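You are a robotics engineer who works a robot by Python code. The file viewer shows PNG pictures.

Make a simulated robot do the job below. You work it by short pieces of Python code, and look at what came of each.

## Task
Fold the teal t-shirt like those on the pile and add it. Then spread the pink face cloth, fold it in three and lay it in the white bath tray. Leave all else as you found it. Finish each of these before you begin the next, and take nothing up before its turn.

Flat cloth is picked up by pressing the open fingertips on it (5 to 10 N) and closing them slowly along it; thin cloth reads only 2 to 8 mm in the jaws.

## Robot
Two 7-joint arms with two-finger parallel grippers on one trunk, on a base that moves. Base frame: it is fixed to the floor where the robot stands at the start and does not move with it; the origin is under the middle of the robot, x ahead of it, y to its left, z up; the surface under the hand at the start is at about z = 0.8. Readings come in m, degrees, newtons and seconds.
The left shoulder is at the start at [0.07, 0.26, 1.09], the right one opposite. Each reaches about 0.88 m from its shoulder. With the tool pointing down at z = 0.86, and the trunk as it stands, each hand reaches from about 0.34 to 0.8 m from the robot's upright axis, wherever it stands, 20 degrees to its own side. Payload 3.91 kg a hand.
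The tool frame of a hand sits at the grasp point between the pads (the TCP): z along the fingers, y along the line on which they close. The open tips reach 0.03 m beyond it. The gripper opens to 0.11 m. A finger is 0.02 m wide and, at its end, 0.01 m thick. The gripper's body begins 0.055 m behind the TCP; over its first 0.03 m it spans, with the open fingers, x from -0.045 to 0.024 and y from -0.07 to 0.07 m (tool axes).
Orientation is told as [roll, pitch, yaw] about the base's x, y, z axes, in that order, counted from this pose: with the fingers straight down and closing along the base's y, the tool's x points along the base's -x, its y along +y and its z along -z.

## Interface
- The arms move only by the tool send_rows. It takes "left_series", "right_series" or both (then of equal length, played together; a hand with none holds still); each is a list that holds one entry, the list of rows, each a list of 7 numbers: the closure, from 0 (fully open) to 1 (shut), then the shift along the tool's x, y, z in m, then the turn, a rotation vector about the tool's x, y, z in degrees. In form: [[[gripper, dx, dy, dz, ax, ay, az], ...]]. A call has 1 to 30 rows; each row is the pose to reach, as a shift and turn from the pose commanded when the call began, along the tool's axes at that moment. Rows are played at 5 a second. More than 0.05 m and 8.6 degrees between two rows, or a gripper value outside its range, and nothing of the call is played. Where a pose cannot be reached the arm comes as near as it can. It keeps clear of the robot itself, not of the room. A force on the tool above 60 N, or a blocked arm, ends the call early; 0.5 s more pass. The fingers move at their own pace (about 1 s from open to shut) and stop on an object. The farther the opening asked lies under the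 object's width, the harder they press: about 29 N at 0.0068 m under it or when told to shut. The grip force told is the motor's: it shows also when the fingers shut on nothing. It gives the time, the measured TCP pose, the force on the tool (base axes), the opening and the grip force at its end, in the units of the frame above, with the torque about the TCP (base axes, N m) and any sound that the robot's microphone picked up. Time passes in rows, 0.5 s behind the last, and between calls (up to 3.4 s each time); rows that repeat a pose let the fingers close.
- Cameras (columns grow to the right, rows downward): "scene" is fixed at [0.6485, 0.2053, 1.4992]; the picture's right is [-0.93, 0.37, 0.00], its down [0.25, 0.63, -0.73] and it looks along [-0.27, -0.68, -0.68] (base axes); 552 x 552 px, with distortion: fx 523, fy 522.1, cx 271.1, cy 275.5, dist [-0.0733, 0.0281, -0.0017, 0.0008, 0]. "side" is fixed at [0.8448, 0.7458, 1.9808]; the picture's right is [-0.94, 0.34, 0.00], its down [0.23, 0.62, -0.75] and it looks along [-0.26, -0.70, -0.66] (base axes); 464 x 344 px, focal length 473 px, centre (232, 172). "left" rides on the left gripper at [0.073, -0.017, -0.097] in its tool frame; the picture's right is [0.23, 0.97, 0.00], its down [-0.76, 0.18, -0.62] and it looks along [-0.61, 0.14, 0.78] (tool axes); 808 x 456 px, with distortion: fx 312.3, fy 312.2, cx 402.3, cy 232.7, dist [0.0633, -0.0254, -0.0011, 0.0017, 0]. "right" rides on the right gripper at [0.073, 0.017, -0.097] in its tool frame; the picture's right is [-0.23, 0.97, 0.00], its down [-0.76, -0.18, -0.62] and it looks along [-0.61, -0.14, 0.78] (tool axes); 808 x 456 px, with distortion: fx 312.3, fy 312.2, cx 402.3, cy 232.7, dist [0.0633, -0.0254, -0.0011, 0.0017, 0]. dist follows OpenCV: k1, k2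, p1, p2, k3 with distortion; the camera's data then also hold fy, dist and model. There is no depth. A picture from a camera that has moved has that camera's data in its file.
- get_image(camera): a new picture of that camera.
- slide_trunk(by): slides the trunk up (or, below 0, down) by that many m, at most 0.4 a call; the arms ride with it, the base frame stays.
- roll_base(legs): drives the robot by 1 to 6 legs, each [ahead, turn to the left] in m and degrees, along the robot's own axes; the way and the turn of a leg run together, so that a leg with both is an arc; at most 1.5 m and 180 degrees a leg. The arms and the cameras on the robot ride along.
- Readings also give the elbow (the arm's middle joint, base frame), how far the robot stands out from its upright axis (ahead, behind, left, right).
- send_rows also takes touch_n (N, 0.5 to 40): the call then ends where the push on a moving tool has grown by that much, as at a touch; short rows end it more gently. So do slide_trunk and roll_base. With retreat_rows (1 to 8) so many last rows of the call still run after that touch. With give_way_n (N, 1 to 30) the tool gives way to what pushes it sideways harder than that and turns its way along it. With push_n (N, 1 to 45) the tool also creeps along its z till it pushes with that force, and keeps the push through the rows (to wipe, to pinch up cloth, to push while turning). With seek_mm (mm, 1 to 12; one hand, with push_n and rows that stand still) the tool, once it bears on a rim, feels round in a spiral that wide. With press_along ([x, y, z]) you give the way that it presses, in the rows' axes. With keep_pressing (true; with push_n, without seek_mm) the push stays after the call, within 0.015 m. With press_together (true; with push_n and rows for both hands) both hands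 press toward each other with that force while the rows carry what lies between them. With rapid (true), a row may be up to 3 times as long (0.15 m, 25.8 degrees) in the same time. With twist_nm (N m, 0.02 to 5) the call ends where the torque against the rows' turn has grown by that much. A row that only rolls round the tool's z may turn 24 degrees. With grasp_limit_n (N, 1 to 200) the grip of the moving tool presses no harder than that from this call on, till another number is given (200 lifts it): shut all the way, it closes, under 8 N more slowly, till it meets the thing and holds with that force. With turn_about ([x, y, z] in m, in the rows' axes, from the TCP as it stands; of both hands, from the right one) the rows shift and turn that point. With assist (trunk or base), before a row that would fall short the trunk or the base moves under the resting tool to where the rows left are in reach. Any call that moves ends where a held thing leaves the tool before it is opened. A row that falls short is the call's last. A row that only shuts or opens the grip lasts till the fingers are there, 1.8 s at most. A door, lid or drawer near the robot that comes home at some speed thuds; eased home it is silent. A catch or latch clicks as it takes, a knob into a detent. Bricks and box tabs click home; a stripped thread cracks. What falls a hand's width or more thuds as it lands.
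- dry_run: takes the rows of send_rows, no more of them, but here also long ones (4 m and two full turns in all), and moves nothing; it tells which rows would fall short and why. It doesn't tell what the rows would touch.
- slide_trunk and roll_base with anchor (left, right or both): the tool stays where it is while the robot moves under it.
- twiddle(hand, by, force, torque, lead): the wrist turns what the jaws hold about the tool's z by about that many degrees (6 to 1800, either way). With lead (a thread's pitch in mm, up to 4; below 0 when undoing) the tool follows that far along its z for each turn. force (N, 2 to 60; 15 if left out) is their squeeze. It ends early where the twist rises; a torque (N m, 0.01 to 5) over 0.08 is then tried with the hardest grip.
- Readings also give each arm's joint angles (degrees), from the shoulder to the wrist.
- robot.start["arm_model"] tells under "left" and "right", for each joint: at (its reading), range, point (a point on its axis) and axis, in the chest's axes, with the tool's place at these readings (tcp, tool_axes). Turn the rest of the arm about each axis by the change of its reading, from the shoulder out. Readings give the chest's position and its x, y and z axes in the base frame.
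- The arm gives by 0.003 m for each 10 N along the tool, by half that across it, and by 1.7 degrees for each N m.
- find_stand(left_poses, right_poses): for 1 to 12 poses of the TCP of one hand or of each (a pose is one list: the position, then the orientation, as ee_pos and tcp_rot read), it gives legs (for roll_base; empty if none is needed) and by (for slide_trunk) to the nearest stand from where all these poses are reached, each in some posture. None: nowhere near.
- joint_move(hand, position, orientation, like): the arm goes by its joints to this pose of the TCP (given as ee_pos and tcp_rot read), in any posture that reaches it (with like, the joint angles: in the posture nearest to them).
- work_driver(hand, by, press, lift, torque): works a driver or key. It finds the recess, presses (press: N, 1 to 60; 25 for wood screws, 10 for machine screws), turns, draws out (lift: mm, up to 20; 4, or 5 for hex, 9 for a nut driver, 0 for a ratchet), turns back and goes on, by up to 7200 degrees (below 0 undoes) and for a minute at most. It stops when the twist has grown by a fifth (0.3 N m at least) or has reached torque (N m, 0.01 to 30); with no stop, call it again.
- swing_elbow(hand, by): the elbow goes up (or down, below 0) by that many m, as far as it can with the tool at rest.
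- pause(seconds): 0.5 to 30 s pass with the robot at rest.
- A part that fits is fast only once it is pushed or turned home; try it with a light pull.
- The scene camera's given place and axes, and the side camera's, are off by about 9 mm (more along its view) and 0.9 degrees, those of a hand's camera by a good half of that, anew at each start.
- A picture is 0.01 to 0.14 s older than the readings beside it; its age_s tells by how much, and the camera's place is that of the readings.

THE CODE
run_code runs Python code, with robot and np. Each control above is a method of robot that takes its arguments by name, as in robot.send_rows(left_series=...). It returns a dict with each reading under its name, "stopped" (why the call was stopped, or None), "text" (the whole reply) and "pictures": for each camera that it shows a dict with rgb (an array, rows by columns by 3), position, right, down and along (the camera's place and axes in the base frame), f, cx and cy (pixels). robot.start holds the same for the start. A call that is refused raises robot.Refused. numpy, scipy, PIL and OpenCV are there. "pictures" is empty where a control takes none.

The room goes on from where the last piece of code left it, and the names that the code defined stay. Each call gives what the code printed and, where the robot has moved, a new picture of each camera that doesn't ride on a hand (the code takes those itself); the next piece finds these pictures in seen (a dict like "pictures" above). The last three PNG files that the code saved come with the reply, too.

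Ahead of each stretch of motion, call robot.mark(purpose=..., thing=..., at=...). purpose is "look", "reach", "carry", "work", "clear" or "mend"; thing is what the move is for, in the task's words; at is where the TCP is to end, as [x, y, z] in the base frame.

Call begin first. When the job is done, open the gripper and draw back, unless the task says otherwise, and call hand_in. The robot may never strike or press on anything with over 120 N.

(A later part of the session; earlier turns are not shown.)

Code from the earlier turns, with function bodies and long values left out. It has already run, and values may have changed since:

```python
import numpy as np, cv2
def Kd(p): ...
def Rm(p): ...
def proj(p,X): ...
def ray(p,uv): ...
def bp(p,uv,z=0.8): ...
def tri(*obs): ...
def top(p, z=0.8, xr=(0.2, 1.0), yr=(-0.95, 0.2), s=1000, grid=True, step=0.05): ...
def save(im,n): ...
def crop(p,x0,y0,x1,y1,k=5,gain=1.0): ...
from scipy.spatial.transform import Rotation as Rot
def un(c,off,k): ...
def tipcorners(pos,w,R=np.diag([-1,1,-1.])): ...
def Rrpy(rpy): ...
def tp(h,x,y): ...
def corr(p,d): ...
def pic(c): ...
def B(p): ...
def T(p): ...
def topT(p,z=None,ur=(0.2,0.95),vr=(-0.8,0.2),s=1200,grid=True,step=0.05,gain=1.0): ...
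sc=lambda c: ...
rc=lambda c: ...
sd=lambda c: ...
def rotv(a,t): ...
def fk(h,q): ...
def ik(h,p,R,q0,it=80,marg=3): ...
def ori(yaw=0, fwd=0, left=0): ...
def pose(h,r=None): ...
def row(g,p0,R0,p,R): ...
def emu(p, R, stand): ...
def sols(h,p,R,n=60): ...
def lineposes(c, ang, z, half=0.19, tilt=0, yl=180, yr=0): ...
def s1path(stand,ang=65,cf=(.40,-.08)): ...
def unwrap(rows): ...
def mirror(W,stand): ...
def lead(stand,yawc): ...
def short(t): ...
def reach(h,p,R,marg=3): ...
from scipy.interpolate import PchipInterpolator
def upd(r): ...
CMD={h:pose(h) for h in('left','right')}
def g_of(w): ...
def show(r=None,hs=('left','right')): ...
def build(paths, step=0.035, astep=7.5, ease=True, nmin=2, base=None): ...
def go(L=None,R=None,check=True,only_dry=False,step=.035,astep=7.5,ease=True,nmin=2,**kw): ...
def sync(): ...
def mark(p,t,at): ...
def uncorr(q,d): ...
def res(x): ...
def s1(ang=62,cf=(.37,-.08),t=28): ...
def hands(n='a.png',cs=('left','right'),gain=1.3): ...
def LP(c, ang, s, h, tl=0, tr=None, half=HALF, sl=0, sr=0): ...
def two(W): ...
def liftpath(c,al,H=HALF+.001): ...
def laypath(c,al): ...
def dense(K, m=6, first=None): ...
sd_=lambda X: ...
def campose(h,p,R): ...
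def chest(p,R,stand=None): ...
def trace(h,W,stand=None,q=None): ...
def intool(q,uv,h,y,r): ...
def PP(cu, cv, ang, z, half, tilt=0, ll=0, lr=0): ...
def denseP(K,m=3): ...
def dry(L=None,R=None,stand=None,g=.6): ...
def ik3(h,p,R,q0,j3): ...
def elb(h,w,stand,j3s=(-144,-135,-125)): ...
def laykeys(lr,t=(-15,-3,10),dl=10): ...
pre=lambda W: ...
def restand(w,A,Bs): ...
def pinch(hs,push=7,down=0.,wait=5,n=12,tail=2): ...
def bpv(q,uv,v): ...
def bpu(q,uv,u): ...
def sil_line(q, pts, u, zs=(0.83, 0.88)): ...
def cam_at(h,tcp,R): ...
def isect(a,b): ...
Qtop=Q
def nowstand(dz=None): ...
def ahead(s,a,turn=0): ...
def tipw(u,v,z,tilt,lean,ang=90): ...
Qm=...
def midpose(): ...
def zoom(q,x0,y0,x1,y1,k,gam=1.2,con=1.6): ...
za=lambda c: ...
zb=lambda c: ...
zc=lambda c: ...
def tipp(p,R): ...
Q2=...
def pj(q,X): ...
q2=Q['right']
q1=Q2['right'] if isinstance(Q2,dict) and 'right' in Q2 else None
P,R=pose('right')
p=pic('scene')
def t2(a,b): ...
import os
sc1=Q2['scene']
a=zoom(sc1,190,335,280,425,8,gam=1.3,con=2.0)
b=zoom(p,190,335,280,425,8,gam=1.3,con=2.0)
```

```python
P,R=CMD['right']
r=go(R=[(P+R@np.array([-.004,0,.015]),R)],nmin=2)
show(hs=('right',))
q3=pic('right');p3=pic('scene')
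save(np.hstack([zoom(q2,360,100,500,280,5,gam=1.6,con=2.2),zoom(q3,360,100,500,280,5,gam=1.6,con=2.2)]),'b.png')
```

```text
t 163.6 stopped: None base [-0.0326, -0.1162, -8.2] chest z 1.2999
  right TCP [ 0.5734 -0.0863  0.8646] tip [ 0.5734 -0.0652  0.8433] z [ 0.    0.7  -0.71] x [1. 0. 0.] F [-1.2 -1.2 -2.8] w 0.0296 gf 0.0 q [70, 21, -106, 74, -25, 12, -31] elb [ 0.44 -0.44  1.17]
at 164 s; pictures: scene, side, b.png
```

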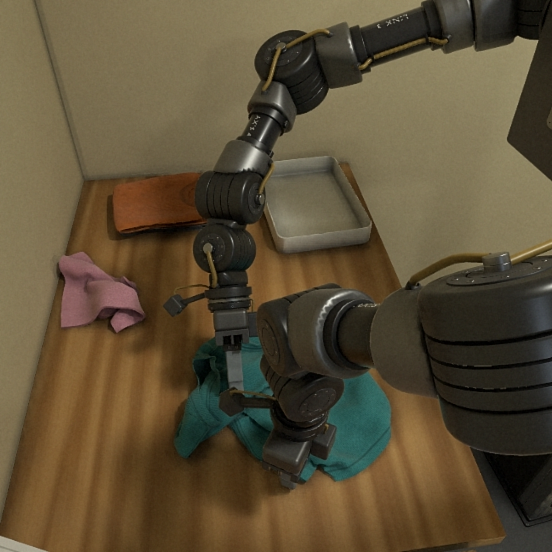

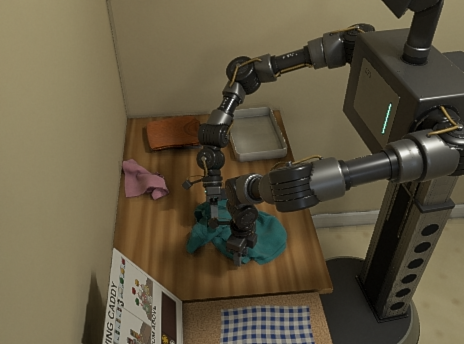

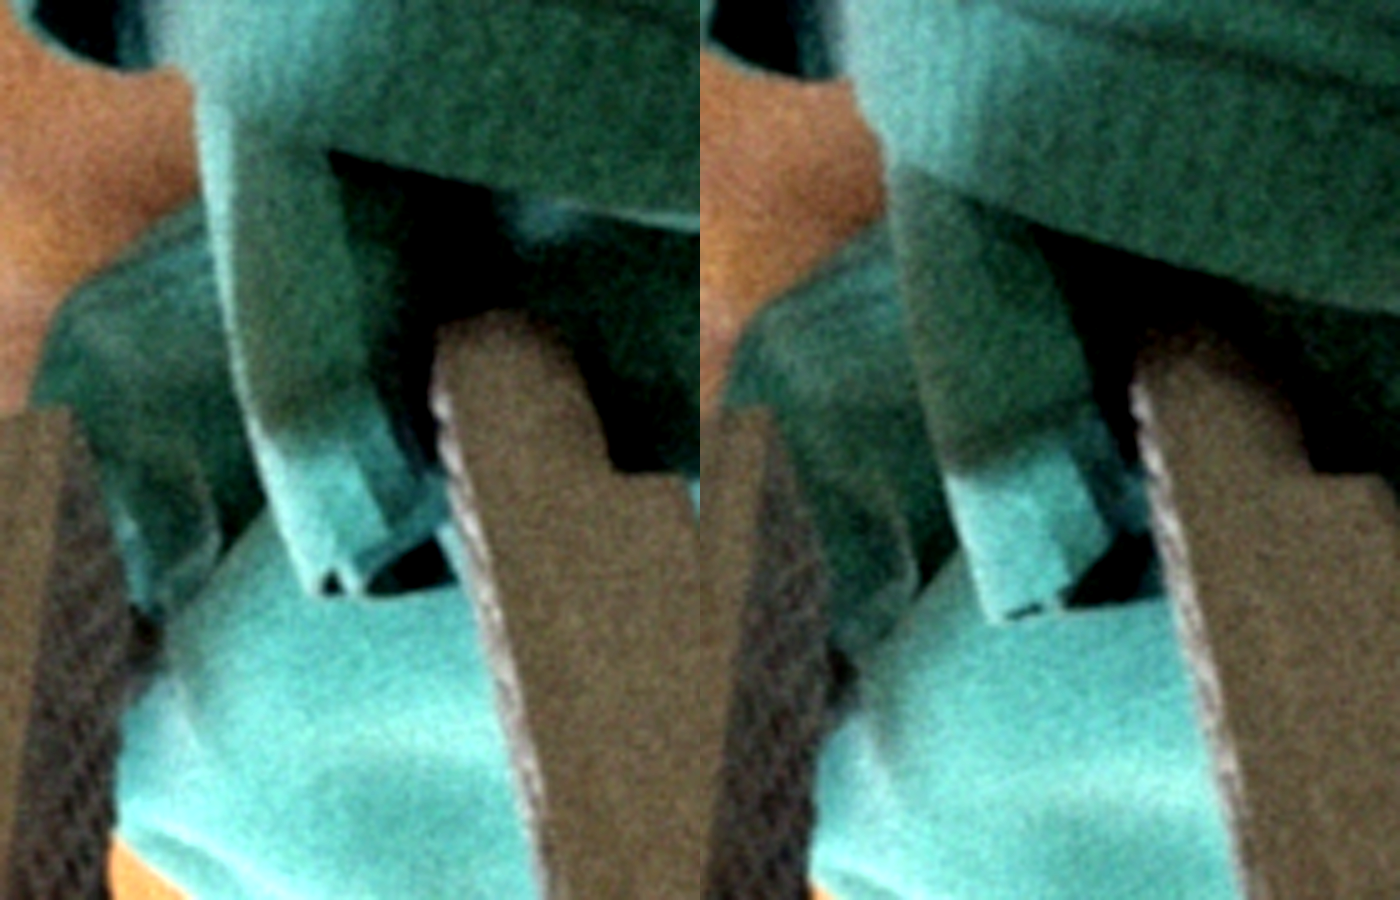

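```python
for X in [(0.5378,-0.0481,0.8259),(0.5694,-0.0832,0.8555),(0.5636,-0.0771,0.8501)]:
    print(X,[( (pj(qq,X)-[360,100])*5).round(0) for qq in (q2,q3)])
P,R=pose('right')
for px in [(330,605),(440,480),(400,420)]:
  for d in (.13,.14,.15,.16):
    uv=un(px,(360,100),5); a=T(bp(q3,uv,0.8))[0]-T(q3['position']); a/=np.linalg.norm(a); Y=T(q3['position'])+d*a
    print(px,d,Y.round(4),(R.T@(Y-P)).round(4))
a=zoom(sc1,165,335,290,480,4,gam=1.3,con=2.0);b=zoom(p,165,335,290,480,4,gam=1.3,con=2.0);c=zoom(p3,165,335,290,480,4,gam=1.3,con=2.0)
save(np.hstack([a,b,c]),'a.png')
save(zoom(q3,200,0,700,330,2.5,gam=1.6,con=2.2),'b.png')
```

```text
(0.5378, -0.0481, 0.8259) [array([328., 584.]), array([332., 628.])]
(0.5694, -0.0832, 0.8555) [array([336., 590.]), array([342., 654.])]
(0.5636, -0.0771, 0.8501) [array([337., 590.]), array([342., 649.])]
(330, 605) 0.13 [ 0.5703 -0.0786  0.8518] [-0.0031  0.0035  0.0146]
(330, 605) 0.14 [ 0.5645 -0.0724  0.8465] [-0.009   0.0028  0.0226]
(330, 605) 0.15 [ 0.5586 -0.0663  0.8412] [-0.0148  0.0022  0.0307]
(330, 605) 0.16 [ 0.5527 -0.0601  0.8359] [-0.0207  0.0015  0.0388]
(440, 480) 0.13 [ 0.5771 -0.0826  0.8408] [0.0037 0.0142 0.0195]
(440, 480) 0.14 [ 0.5718 -0.0768  0.8347] [-0.0017  0.0143  0.028 ]
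(440, 480) 0.15 [ 0.5664 -0.071   0.8285] [-0.0071  0.0144  0.0364]
(440, 480) 0.16 [ 0.5611 -0.0652  0.8224] [-0.0124  0.0146  0.0448]
(400, 420) 0.13 [ 0.5817 -0.079   0.8404] [0.0083 0.0119 0.0223]
(400, 420) 0.14 [ 0.5767 -0.0729  0.8343] [0.0033 0.0118 0.031 ]
(400, 420) 0.15 [ 0.5717 -0.0668  0.8281] [-0.0017  0.0118  0.0396]
(400, 420) 0.16 [ 0.5668 -0.0607  0.822 ] [-0.0067  0.0118  0.0483]
at 164 s; pictures: a.png, b.png
```

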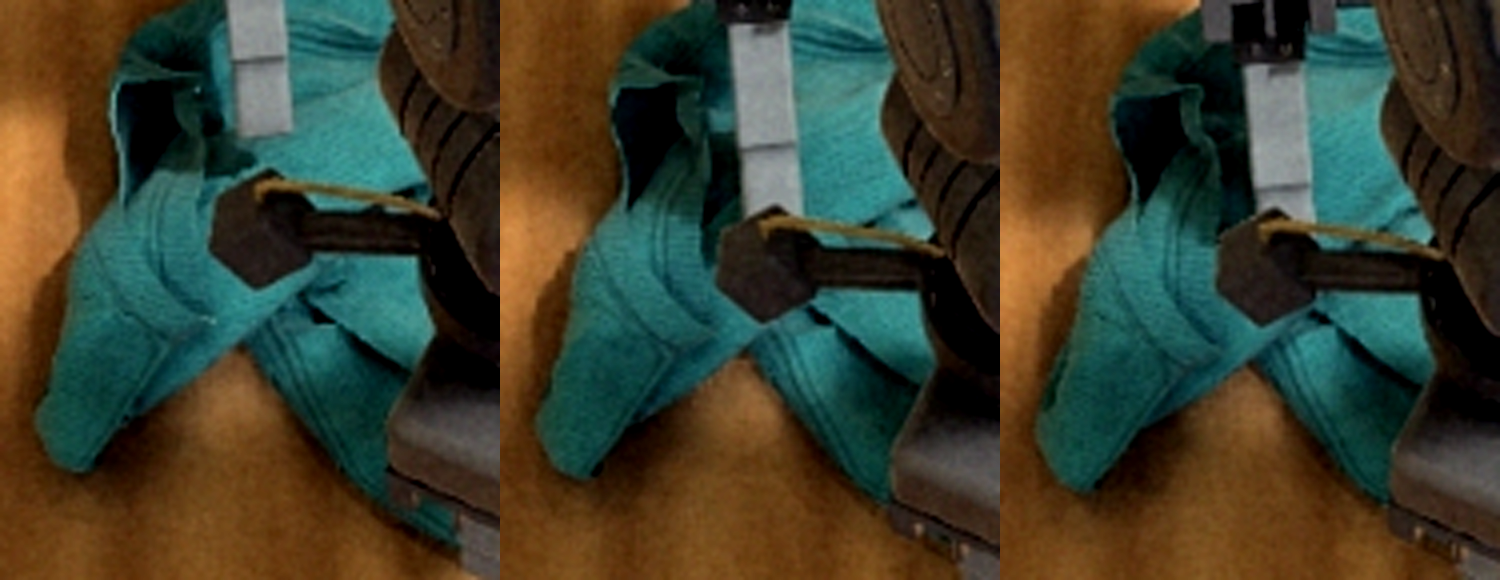

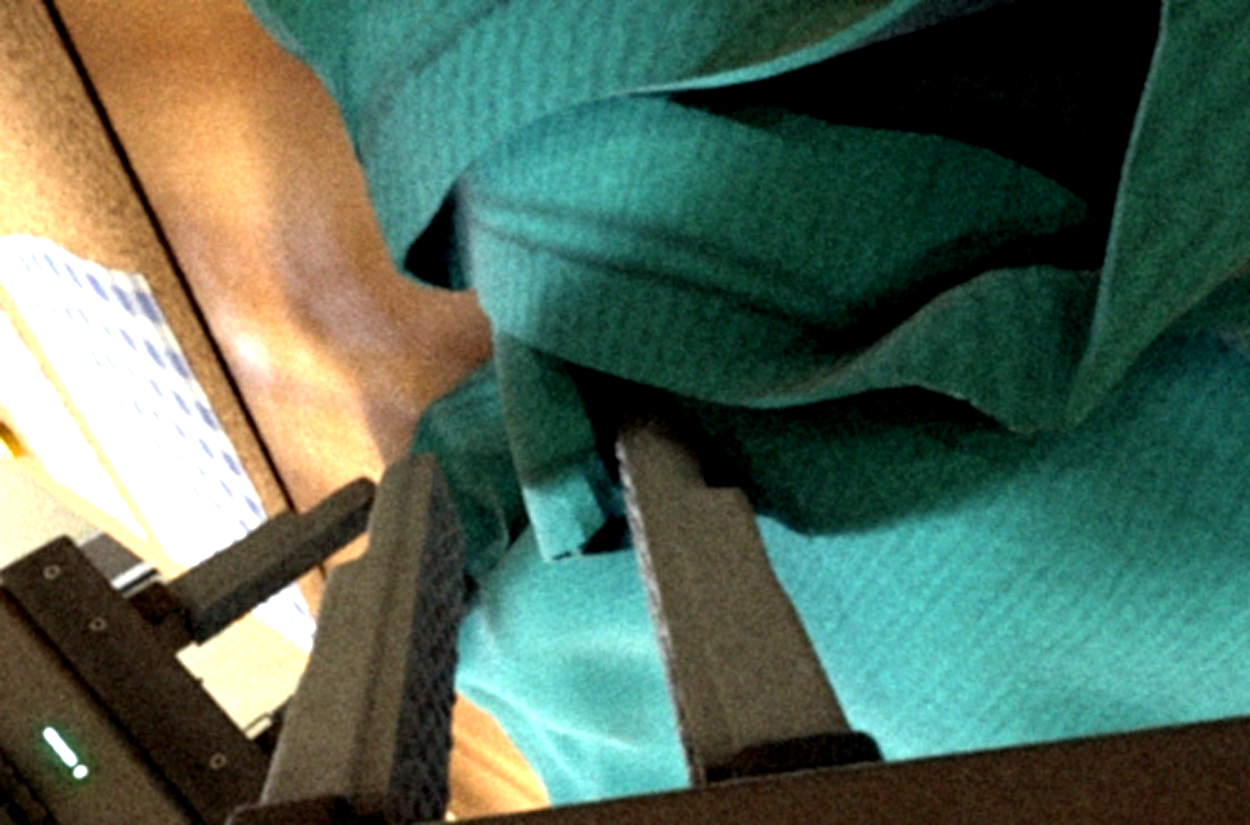

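```python
mark('mend','teal t-shirt (right cuff)',(0.573,-0.10,0.865))
P,R=CMD['right']
r=go(R=[(P+np.array([0,-.018,0.0]),R,g_of(.058))],nmin=3)
show(hs=('right',))
q4=pic('right');p4=pic('scene')
save(np.hstack([zoom(q3,330,100,520,280,4,gam=1.6,con=2.2),zoom(q4,330,100,520,280,4,gam=1.6,con=2.2)]),'b.png')
save(zoom(p4,165,335,290,480,6,gam=1.3,con=2.0),'a.png')
```

```text
t 164.7 stopped: None base [-0.0326, -0.1162, -8.2] chest z 1.2999
  right TCP [ 0.5741 -0.1041  0.8646] tip [ 0.5741 -0.0828  0.8435] z [-0.    0.71 -0.7 ] x [ 1.  0. -0.] F [-0.7 -0.3 -2.6] w 0.0574 gf 0.0 q [70, 24, -105, 75, -25, 14, -32] elb [ 0.44 -0.45  1.17]
at 165 s; pictures: scene, side, b.png, a.png
```

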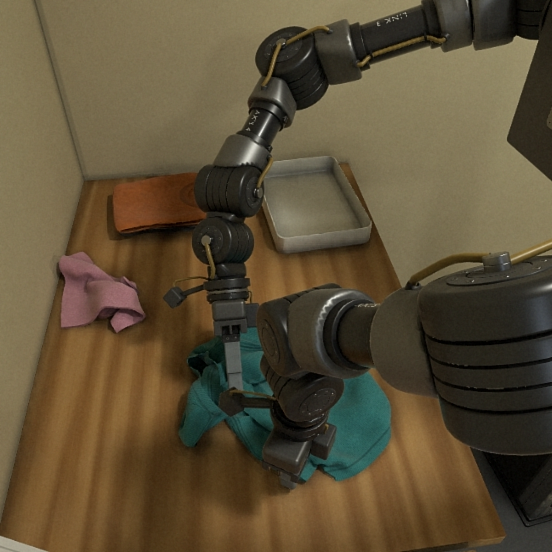

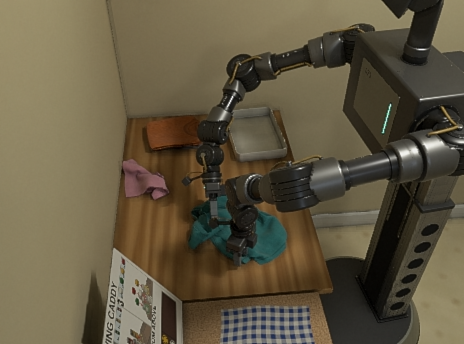

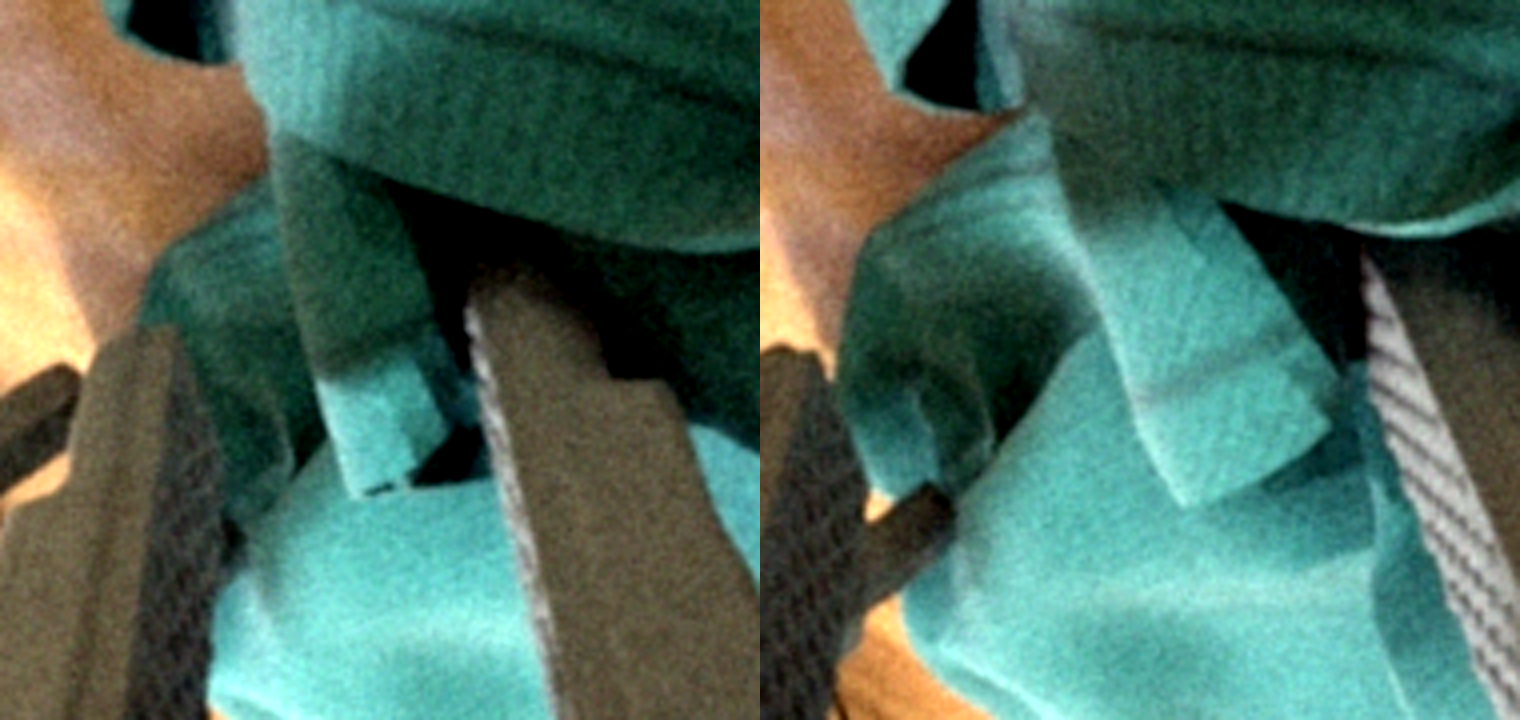

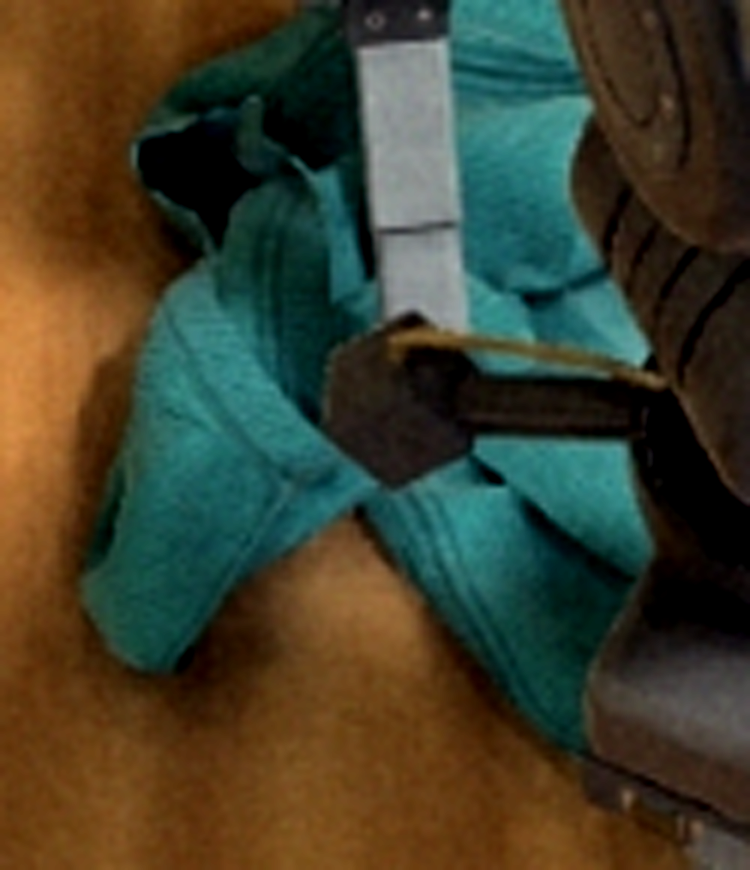

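```python
P,R=pose('right')
im=zoom(p4,205,350,275,420,12,gam=1.3,con=2.2)
for px,col in [((1330-760,425),(255,0,0)),((1185-760,505),(255,255,0)),((1340-760,375),(255,0,255)),((1140-760,410),(255,255,255))]:
  for d in (.12,.13,.14,.15,.16,.17):
    uv=un(px,(330,100),4); a=T(bp(q4,uv,0.8))[0]-T(q4['position']); a/=np.linalg.norm(a); Y=T(q4['position'])+d*a
    print(px,d,Y.round(4),(R.T@(Y-P)).round(4))
    w=pj(p4,Y); cv2.circle(im,(int((w[0]-205+.5)*12),int((w[1]-350+.5)*12)),4,col,1)
save(im,'a.png')
save(zoom(q4,400,130,520,250,7,gam=1.3,con=2.2),'b.png')
```

```text
(570, 425) 0.12 [ 0.5787 -0.114   0.8434] [0.0046 0.022  0.0079]
(570, 425) 0.13 [ 0.573  -0.1088  0.8371] [-0.0012  0.0229  0.0161]
(570, 425) 0.14 [ 0.5672 -0.1036  0.8307] [-0.0069  0.0237  0.0242]
(570, 425) 0.15 [ 0.5615 -0.0984  0.8244] [-0.0126  0.0245  0.0324]
(570, 425) 0.16 [ 0.5557 -0.0932  0.8181] [-0.0183  0.0253  0.0406]
(570, 425) 0.17 [ 0.55   -0.0881  0.8117] [-0.0241  0.0262  0.0487]
(425, 505) 0.12 [ 0.5746 -0.1057  0.8555] [0.0004 0.0075 0.0053]
(425, 505) 0.13 [ 0.5685 -0.0998  0.8502] [-0.0056  0.0071  0.0132]
(425, 505) 0.14 [ 0.5624 -0.0939  0.8449] [-0.0117  0.0068  0.0212]
(425, 505) 0.15 [ 0.5563 -0.088   0.8396] [-0.0178  0.0064  0.0291]
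(425, 505) 0.16 [ 0.5502 -0.0821  0.8343] [-0.0238  0.006   0.0371]
(425, 505) 0.17 [ 0.5441 -0.0762  0.8289] [-0.0299  0.0056  0.045 ]
(580, 375) 0.12 [ 0.5824 -0.1135  0.8406] [0.0083 0.0237 0.0102]
(580, 375) 0.13 [ 0.577  -0.1083  0.834 ] [0.0028 0.0246 0.0186]
(580, 375) 0.14 [ 0.5715 -0.1031  0.8274] [-0.0026  0.0256  0.0269]
(580, 375) 0.15 [ 0.5661 -0.0978  0.8209] [-0.008   0.0266  0.0353]
(580, 375) 0.16 [ 0.5606 -0.0926  0.8143] [-0.0134  0.0275  0.0436]
(580, 375) 0.17 [ 0.5552 -0.0874  0.8078] [-0.0188  0.0285  0.052 ]
(380, 410) 0.12 [ 0.5826 -0.1     0.8535] [0.0084 0.005  0.0108]
(380, 410) 0.13 [ 0.5771 -0.0936  0.848 ] [0.003  0.0044 0.0192]
(380, 410) 0.14 [ 0.5717 -0.0872  0.8425] [-0.0024  0.0038  0.0276]
(380, 410) 0.15 [ 0.5663 -0.0809  0.837 ] [-0.0078  0.0032  0.036 ]
(380, 410) 0.16 [ 0.5609 -0.0745  0.8315] [-0.0132  0.0026  0.0444]
(380, 410) 0.17 [ 0.5555 -0.0682  0.826 ] [-0.0186  0.002   0.0528]
at 165 s; pictures: a.png, b.png
```

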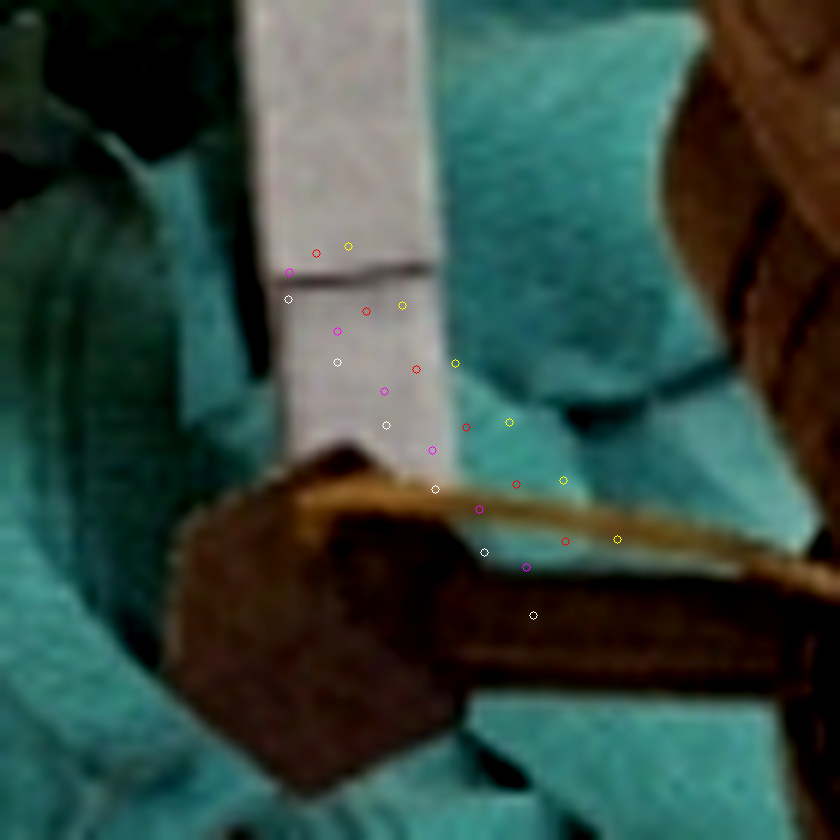

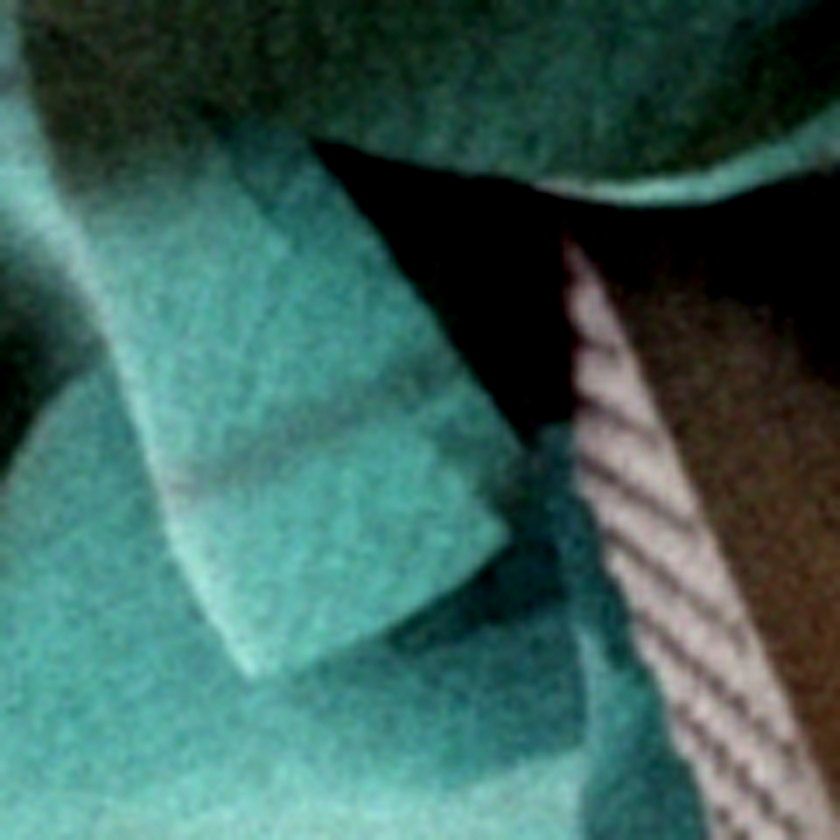

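```python
mark('reach','teal t-shirt (right cuff and hem corner)',(0.571,-0.096,0.8646))
P,R=CMD['right']
r=go(R=[(P+np.array([-.002,.004,0.0]),R,g_of(.04)),(P+np.array([-.003,.008,0.0]),R,g_of(.02)),(P+np.array([-.003,.009,0.0]),R,1.)],nmin=7)
r=pinch(['left'],7,down=.006,wait=4,n=9)
show()
Q5=hands('h.png')
save(zoom(Q5['right'],330,80,520,280,4,gam=1.6,con=2.2),'b.png')
```

```text
t 172.0 stopped: None base [-0.0326, -0.1162, -8.2] chest z 1.2999
  left TCP [0.5011 0.0398 0.8346] tip [0.5012 0.0397 0.8046] z [ 0. -0. -1.] x [ 0.85 -0.53  0.  ] F [-0.4 -0.8  7.7] w 0.0026 gf 28.8 q [86, 4, -130, 80, -49, 2, -51] elb [0.41 0.2  1.25]
  right TCP [ 0.57   -0.0957  0.8645] tip [ 0.57   -0.0744  0.8434] z [-0.    0.71 -0.7 ] x [ 1.  0. -0.] F [-1.  -0.6 -2.8] w 0.0024 gf 28.9 q [70, 23, -105, 75, -25, 13, -31] elb [ 0.44 -0.45  1.17]
at 172 s; pictures: scene, side, h.png, b.png
```

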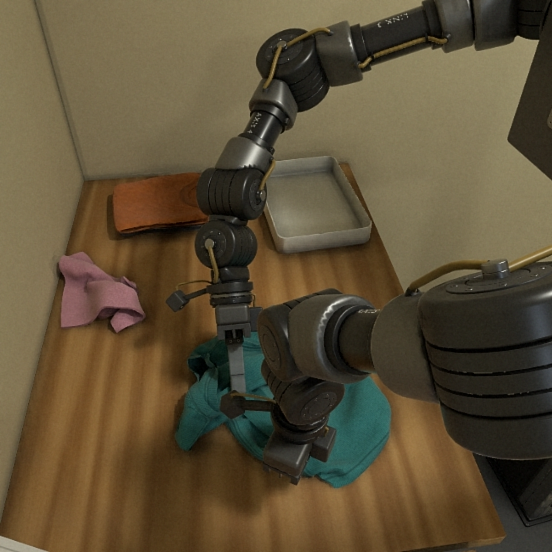

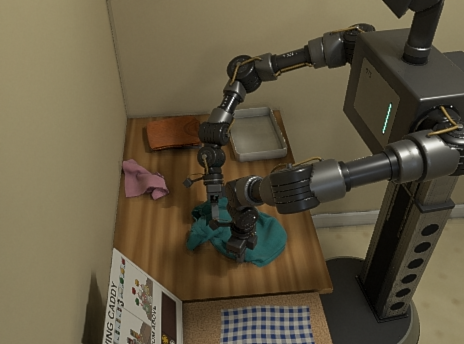

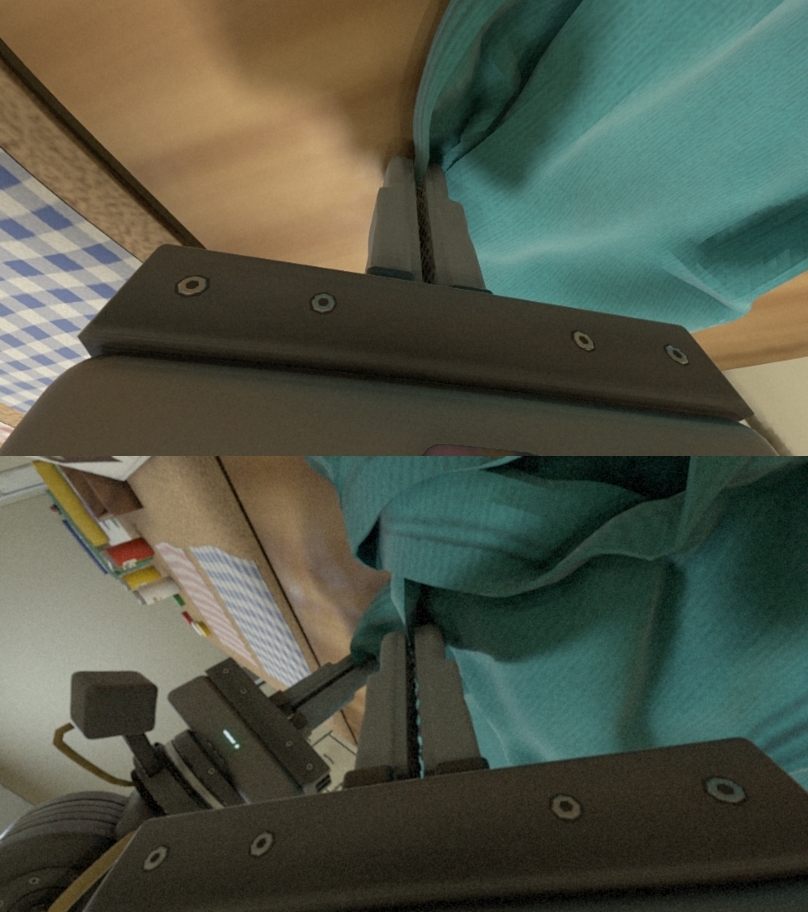

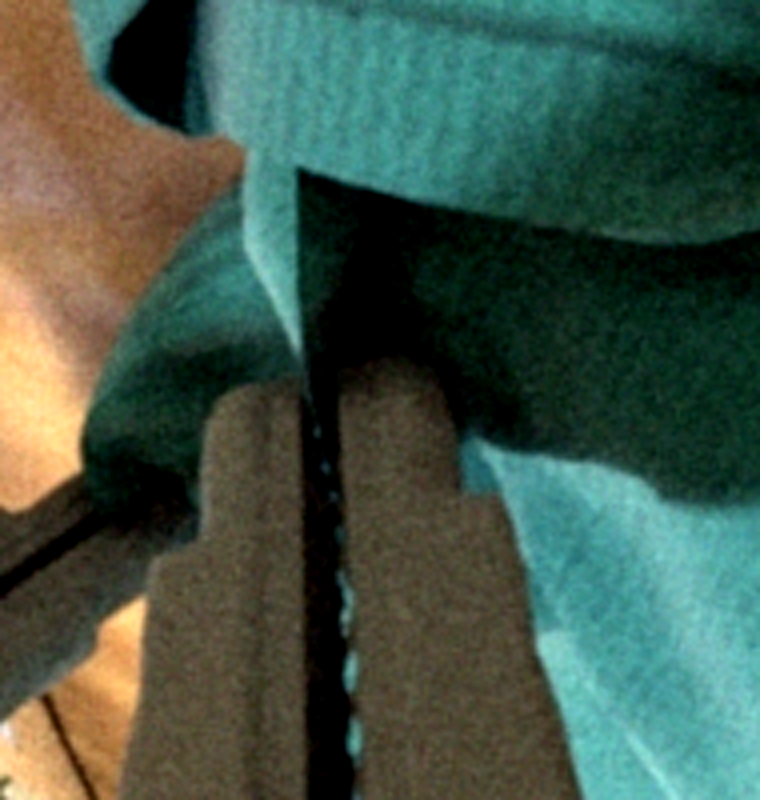

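```python
CS=np.array([0.525,-0.085]);AN=125.
def EP(s,h,al=90,tl=0,tr=0,sep=.32,yl=0,yr=0,c=None,an=None,ex=.092):
    c=CS if c is None else c; an=AN if an is None else an
    e=np.array([np.cos(np.radians(an)),np.sin(np.radians(an)),0]);n=np.array([e[1],-e[0],0]);z=np.array([0,0,1.])
    c3=np.array([c[0],c[1],.8])
    Lt=c3+.2085*e+s*n+h*z
    Rt=Lt-sep*e+ex*(np.cos(np.radians(al))*n+np.sin(np.radians(al))*z)
    o=[]
    for X,t,y in((Lt,tl,yl),(Rt,tr,yr)):
        Rm=Rot.from_rotvec(-e*np.radians(t)).as_matrix()@ori(an+y)
        o.append((X-.03*Rm[:,2],Rm))
    return o
def denseE(K,m=3,**kw):
    K=np.array(K,float);w=np.array([1,1,.001,.001,.001,1,.001,.001])[:K.shape[1]]
    s=np.r_[0,np.cumsum(np.linalg.norm(np.diff(K,axis=0)*w,axis=1))]
    return [EP(*y,**kw) for y in PchipInterpolator(s,K,axis=0)(np.linspace(0,s[-1],m*(len(K)-1)+1)[1:])]
print(nowstand())
for w in [EP(-.15,.44),EP(-.28,.44),EP(.09,.08),EP(.03,.012,180,40,40)]: print([x[0].round(3) for x in w], w[0][1][:,2].round(2))
```

```text
(np.float64(-0.006855626023215031), np.float64(-0.12199819831386781), 6.9, np.float64(0.20989999999999998))
[array([ 0.283, -0.   ,  1.27 ]), array([ 0.466, -0.262,  1.362])] [ 0.  0. -1.]
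[array([ 0.176, -0.075,  1.27 ]), array([ 0.36 , -0.337,  1.362])] [ 0.  0. -1.]
[array([0.479, 0.137, 0.91 ]), array([ 0.663, -0.125,  1.002])] [ 0.  0. -1.]
[array([0.414, 0.092, 0.835]), array([ 0.522, -0.223,  0.835])] [ 0.53  0.37 -0.77]
at 172 s; pictures: none, as the robot has not moved
```

```python
S0=nowstand(); S1=(-0.12,-0.13,15,.21)
K=[(-.28,.445,90,0,0),(-.2,.38,90,0,0),(-.1,.275,90,0,0),(0,.175,90,0,0),(.085,.085,90,0,0),(.075,.06,125,15,15),(.045,.03,165,35,35),(.03,.012,180,40,40)]
W=[EP(*k) for k in K]
for st in (S1,(-0.15,-0.13,15,.21),(-0.12,-0.15,22,.21),(-0.12,-0.10,10,.21)):
    print(st,short(dry([w[0] for w in W],[w[1] for w in W],st)['text']))
H=[restand(w,S1,S0) for w in W[0]]
print([h[0].round(3) for h in H])
trace('left',[w[0] for w in W],S1);trace('right',[w[1] for w in W],S1)
```

```text
(-0.12, -0.13, 15, 0.21) right hand would fall short: row 5 (row 5: joint 3 at its end ; short by 0.063 m and 0.0 degrees; another posture of the arm reaches the last pose; )
(-0.15, -0.13, 15, 0.21) right hand would fall short: row 5, 6 (row 5: joint 3 at its end ; short by 0.111 m and 0.0 degrees; another posture of the arm reaches the last pose; )
(-0.12, -0.15, 22, 0.21) right hand would fall short: row 5 (row 5: joint 3 at its end ; short by 0.026 m and 0.0 degrees; another posture of the arm reaches the last pose; )
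(-0.12, -0.1, 10, 0.21) right hand would fall short: row 5 (row 5: joint 3 at its end ; short by 0.087 m and 0.0 degrees; another posture of the arm reaches the last pose; )
[array([ 0.294, -0.109,  1.275]), array([ 0.439, -0.394,  1.367])]
[ 0.176 -0.075  1.275] e 0.000 [138, 0, -88, 119, -63, 41, -30] elb [0.13 0.17 1.58] J5 [ 0.13 -0.05  1.52] J6 [ 0.18 -0.07  1.46]
[ 0.242 -0.029  1.21 ] e 0.000 [130, 2, -100, 116, -63, 32, -42] elb [0.17 0.2  1.54] J5 [ 0.2  -0.02  1.47] J6 [ 0.24 -0.03  1.4 ]
[0.323 0.028 1.105] e 0.000 [117, 4, -115, 105, -61, 21, -59] elb [0.21 0.22 1.46] J5 [0.3  0.03 1.37] J6 [0.32 0.03 1.3 ]
[0.405 0.086 1.005] e 0.000 [105, 2, -126, 83, -56, 19, -78] elb [0.24 0.23 1.38] J5 [0.38 0.08 1.27] J6 [0.41 0.09 1.2 ]
[0.475 0.135 0.915] e 0.000 [92, -5, -138, 51, -50, 29, -94] elb [0.26 0.19 1.29] J5 [0.45 0.11 1.17] J6 [0.47 0.13 1.11]
[0.46  0.124 0.889] e 0.000 [91, -2, -134, 68, -50, 1, -84] elb [0.25 0.2  1.29] J5 [0.4  0.08 1.15] J6 [0.42 0.1  1.07]
[0.428 0.102 0.855] e 0.000 [86, -8, -137, 79, -56, -28, -67] elb [0.26 0.16 1.25] J5 [0.34 0.02 1.09] J6 [0.34 0.04 1.01]
[0.414 0.092 0.835] e 0.000 [82, -11, -140, 78, -60, -35, -61] elb [0.25 0.14 1.23] J5 [ 0.32 -0.    1.05] J6 [0.31 0.02 0.98]
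[ 0.36  -0.337  1.367] e 0.000 [161, 35, -131, 109, -83, 52, 37] elb [ 0.19 -0.52  1.6 ] J5 [ 0.3  -0.32  1.6 ] J6 [ 0.36 -0.34  1.56]
[ 0.425 -0.291  1.302] e 0.000 [147, 31, -131, 103, -74, 44, 41] elb [ 0.25 -0.48  1.57] J5 [ 0.37 -0.28  1.55] J6 [ 0.43 -0.29  1.49]
[ 0.507 -0.234  1.197] e 0.000 [129, 22, -133, 88, -65, 36, 40] elb [ 0.33 -0.4   1.51] J5 [ 0.46 -0.22  1.45] J6 [ 0.51 -0.23  1.39]
[ 0.589 -0.176  1.097] e 0.000 [111, 8, -140, 59, -59, 41, 33] elb [ 0.37 -0.3   1.42] J5 [ 0.54 -0.16  1.35] J6 [ 0.59 -0.18  1.29]
[ 0.659 -0.128  1.007] e 0.044 [87, -9, -146, 7, -64, 58, 16] elb [ 0.35 -0.2   1.26] J5 [ 0.57 -0.1   1.24] J6 [ 0.62 -0.14  1.2 ]
[ 0.601 -0.168  0.964] e 0.034 [83, 1, -80, 3, -77, -5, -20] elb [ 0.37 -0.24  1.26] J5 [ 0.6  -0.2   1.23] J6 [ 0.6  -0.18  1.15]
[ 0.539 -0.211  0.878] e 0.112 [70, 11, -58, 3, -68, -4, -44] elb [ 0.37 -0.31  1.19] J5 [ 0.59 -0.32  1.1 ] J6 [ 0.59 -0.28  1.03]
[ 0.522 -0.223  0.835] e 0.120 [59, 17, -28, 3, -64, -11, -70] elb [ 0.36 -0.37  1.14] J5 [ 0.55 -0.4   1.01] J6 [ 0.57 -0.34  0.96]
at 172 s; pictures: scene, side
```

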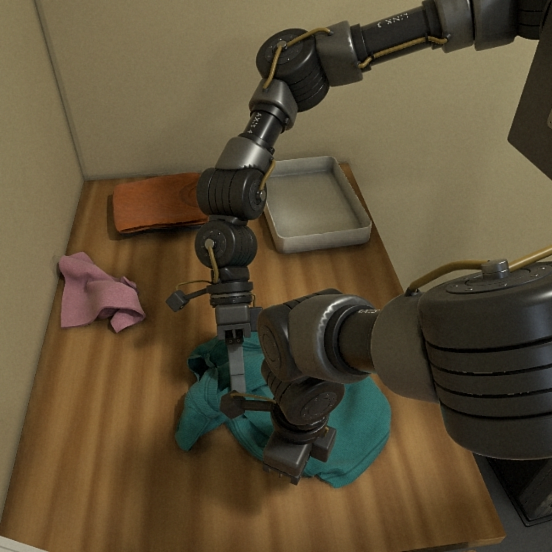

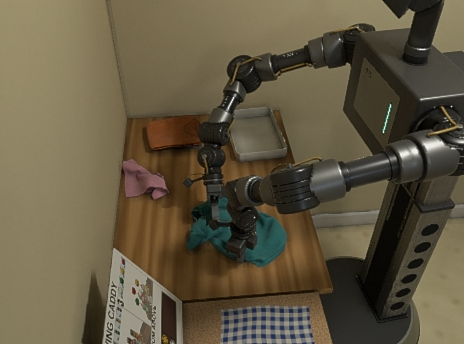

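```python
K=[(-.28,.445,90,0,0),(-.2,.38,90,0,0),(-.1,.275,90,0,8),(0,.175,90,8,20),(.085,.085,90,15,30),(.075,.06,125,25,35),(.045,.03,165,35,40),(.03,.012,180,40,40)]
W=[EP(*k) for k in K]
for st in (S1,(-0.10,-0.135,18,.21),(-0.10,-0.135,15,.21),(-0.08,-0.13,15,.21),(-0.10,-0.135,7,.21)):
    print(st,short(dry([w[0] for w in W],[w[1] for w in W],st)['text']))
# the stand reached by one backing arc
def arc(s,a,t):
    h=np.radians(s[2]);tt=np.radians(t)
    if abs(tt)<1e-6: return (s[0]+a*np.cos(h),s[1]+a*np.sin(h),s[2],s[3])
    r_=a/tt;return (s[0]+r_*(np.sin(h+tt)-np.sin(h)),s[1]-r_*(np.cos(h+tt)-np.cos(h)),s[2]+t,s[3])
S1=arc(S0,-.10,10);print(np.round(S1,3),short(dry([w[0] for w in W],[w[1] for w in W],S1)['text']))
H=[restand(w,S1,S0) for w in W[0]]
print([(h[0].round(3),np.degrees(np.arctan2(h[1][1,0],h[1][0,0])).round(0)) for h in H])
```

```text
(-0.12, -0.13, 15, 0.21) every row is in reach
(-0.1, -0.135, 18, 0.21) every row is in reach
(-0.1, -0.135, 15, 0.21) every row is in reach
(-0.08, -0.13, 15, 0.21) every row is in reach
(-0.1, -0.135, 7, 0.21) every row is in reach
[-0.105 -0.143 16.9    0.21 ] every row is in reach
[(array([ 0.281, -0.104,  1.275]), np.float64(-65.0)), (array([ 0.417, -0.394,  1.367]), np.float64(-65.0))]
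at 172 s; pictures: scene, side
```

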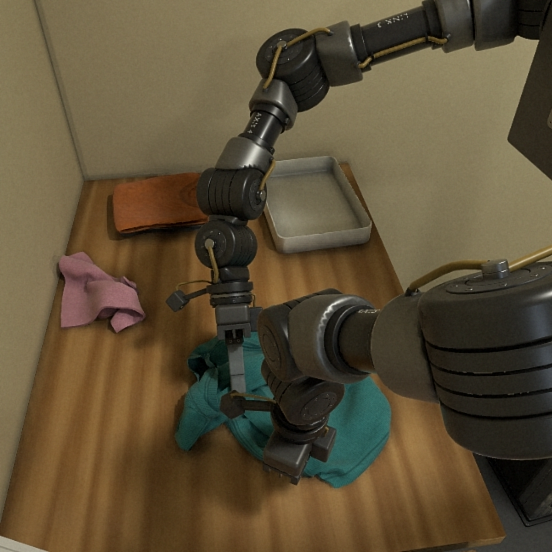

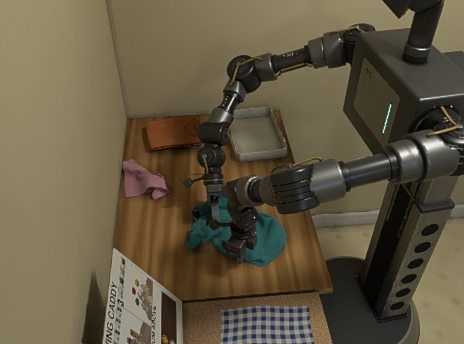

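```python
S1=ahead(S0,-.095)
print(short(dry([w[0] for w in W],[w[1] for w in W],S1)['text']))
H=[restand(w,S1,S0) for w in W[0]]
mark('work','teal t-shirt (hang it open)',H[1][0])
r=go(L=[tipp((0.492,0.037,0.89),ori(144)),tipp((0.42,0.005,1.08),ori(135)),H[0]],
     R=[tipp((0.565,-0.11,0.96),ori(171,0,36)),tipp((0.53,-0.22,1.17),ori(148,0,15)),H[1]],step=.028)
show()
Q6=hands('h.png')
```

```text
every row is in reach
t 177.7 stopped: None base [-0.0326, -0.1162, -8.2] chest z 1.3004
  left TCP [ 0.2719 -0.0646  1.2721] tip [ 0.2718 -0.0643  1.2421] z [-0.    0.01 -1.  ] x [ 0.58 -0.82 -0.01] F [ 0.8 -0.8 -0.2] w 0.0026 gf 29.4 q [138, 6, -85, 128, -63, 42, -17] elb [0.28 0.18 1.58]
  right TCP [ 0.4545 -0.3262  1.3672] tip [ 0.4544 -0.3262  1.3372] z [-0. -0. -1.] x [ 0.57 -0.82  0.  ] F [-1.6  0.1 -3.3] w 0.0024 gf 29.3 q [156, 27, -127, 107, -76, 54, 38] elb [ 0.27 -0.5   1.61]
at 179 s; pictures: scene, side, h.png
```

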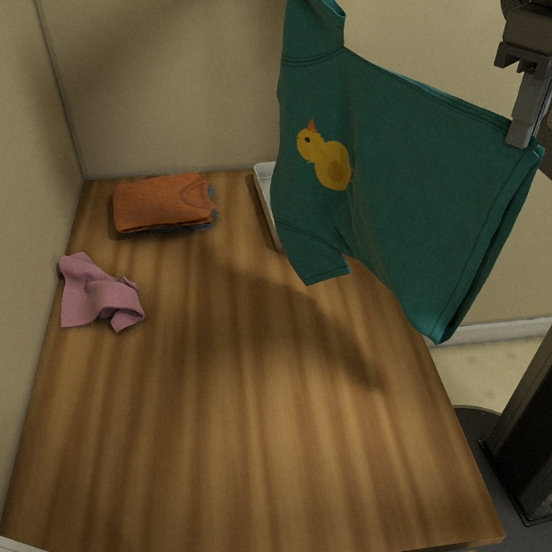

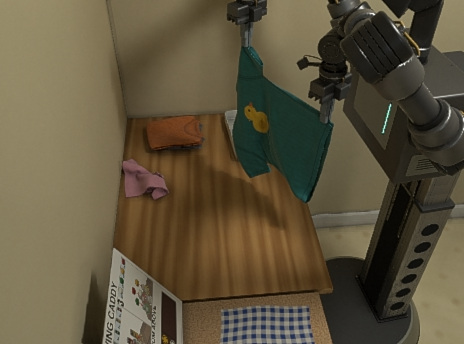

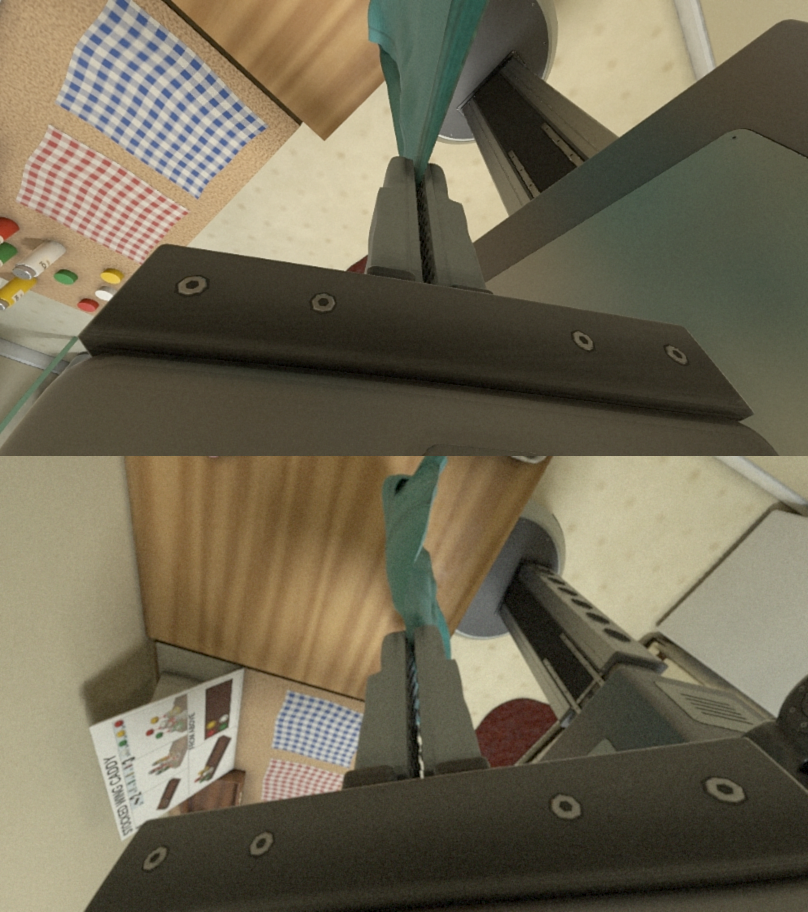

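```python
p=pic('scene');s=pic('side')
save(zoom(p,250,0,552,360,3,gam=1.3,con=1.4),'a.png');save(zoom(s,220,30,345,215,5,gam=1.3,con=1.4),'b.png')
def onplane(q,uv,X0,n):
    o=T(q['position']);a=T(bp(q,uv,0.0))[0]-o;return o+a*((X0-o)@n)/(a@n)
e=np.array([np.cos(np.radians(AN)),np.sin(np.radians(AN)),0]);n=np.array([e[1],-e[0],0])
Lt=pose('left')[0]-[0,0,.03]
for nm,uv in dict(Lcuff=(306,286),Lcuff2=(350,273),Lhem=(438,344),Rhem=(545,150),Larm=(343,255),Rarm=(345,47),Rcuff2=(346,14),duck=(325,160)).items():
    X=onplane(p,uv,Lt,n);print(nm,X.round(3),'along',(-(X-Lt)@e).round(3),'down',(Lt[2]-X[2]).round(3))
for nm,uv in dict(Lcuff=(251,177),Lhem=(308,202),Rhem=(334,124)).items():
    X=onplane(s,uv,Lt,n);print(nm,X.round(3),'along',(-(X-Lt)@e).round(3),'down',(Lt[2]-X[2]).round(3))
```

```text
Lcuff [ 0.432 -0.293  0.834] along 0.279 down 0.408
Lcuff2 [ 0.378 -0.217  0.931] along 0.185 down 0.311
Lhem [ 0.279 -0.074  0.912] along 0.012 down 0.33
Rhem [ 0.257 -0.043  1.244] along -0.027 down -0.002
Larm [ 0.389 -0.232  0.957] along 0.204 down 0.285
Rarm [ 0.409 -0.261  1.27 ] along 0.239 down -0.028
Rcuff2 [ 0.411 -0.263  1.307] along 0.242 down -0.065
duck [ 0.42  -0.275  1.104] along 0.257 down 0.138
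Lcuff [ 0.429 -0.29   0.844] along 0.275 down 0.398
Lhem [ 0.279 -0.074  0.922] along 0.012 down 0.32
Rhem [ 0.254 -0.039  1.247] along -0.031 down -0.005
at 180 s; pictures: a.png, b.png
```

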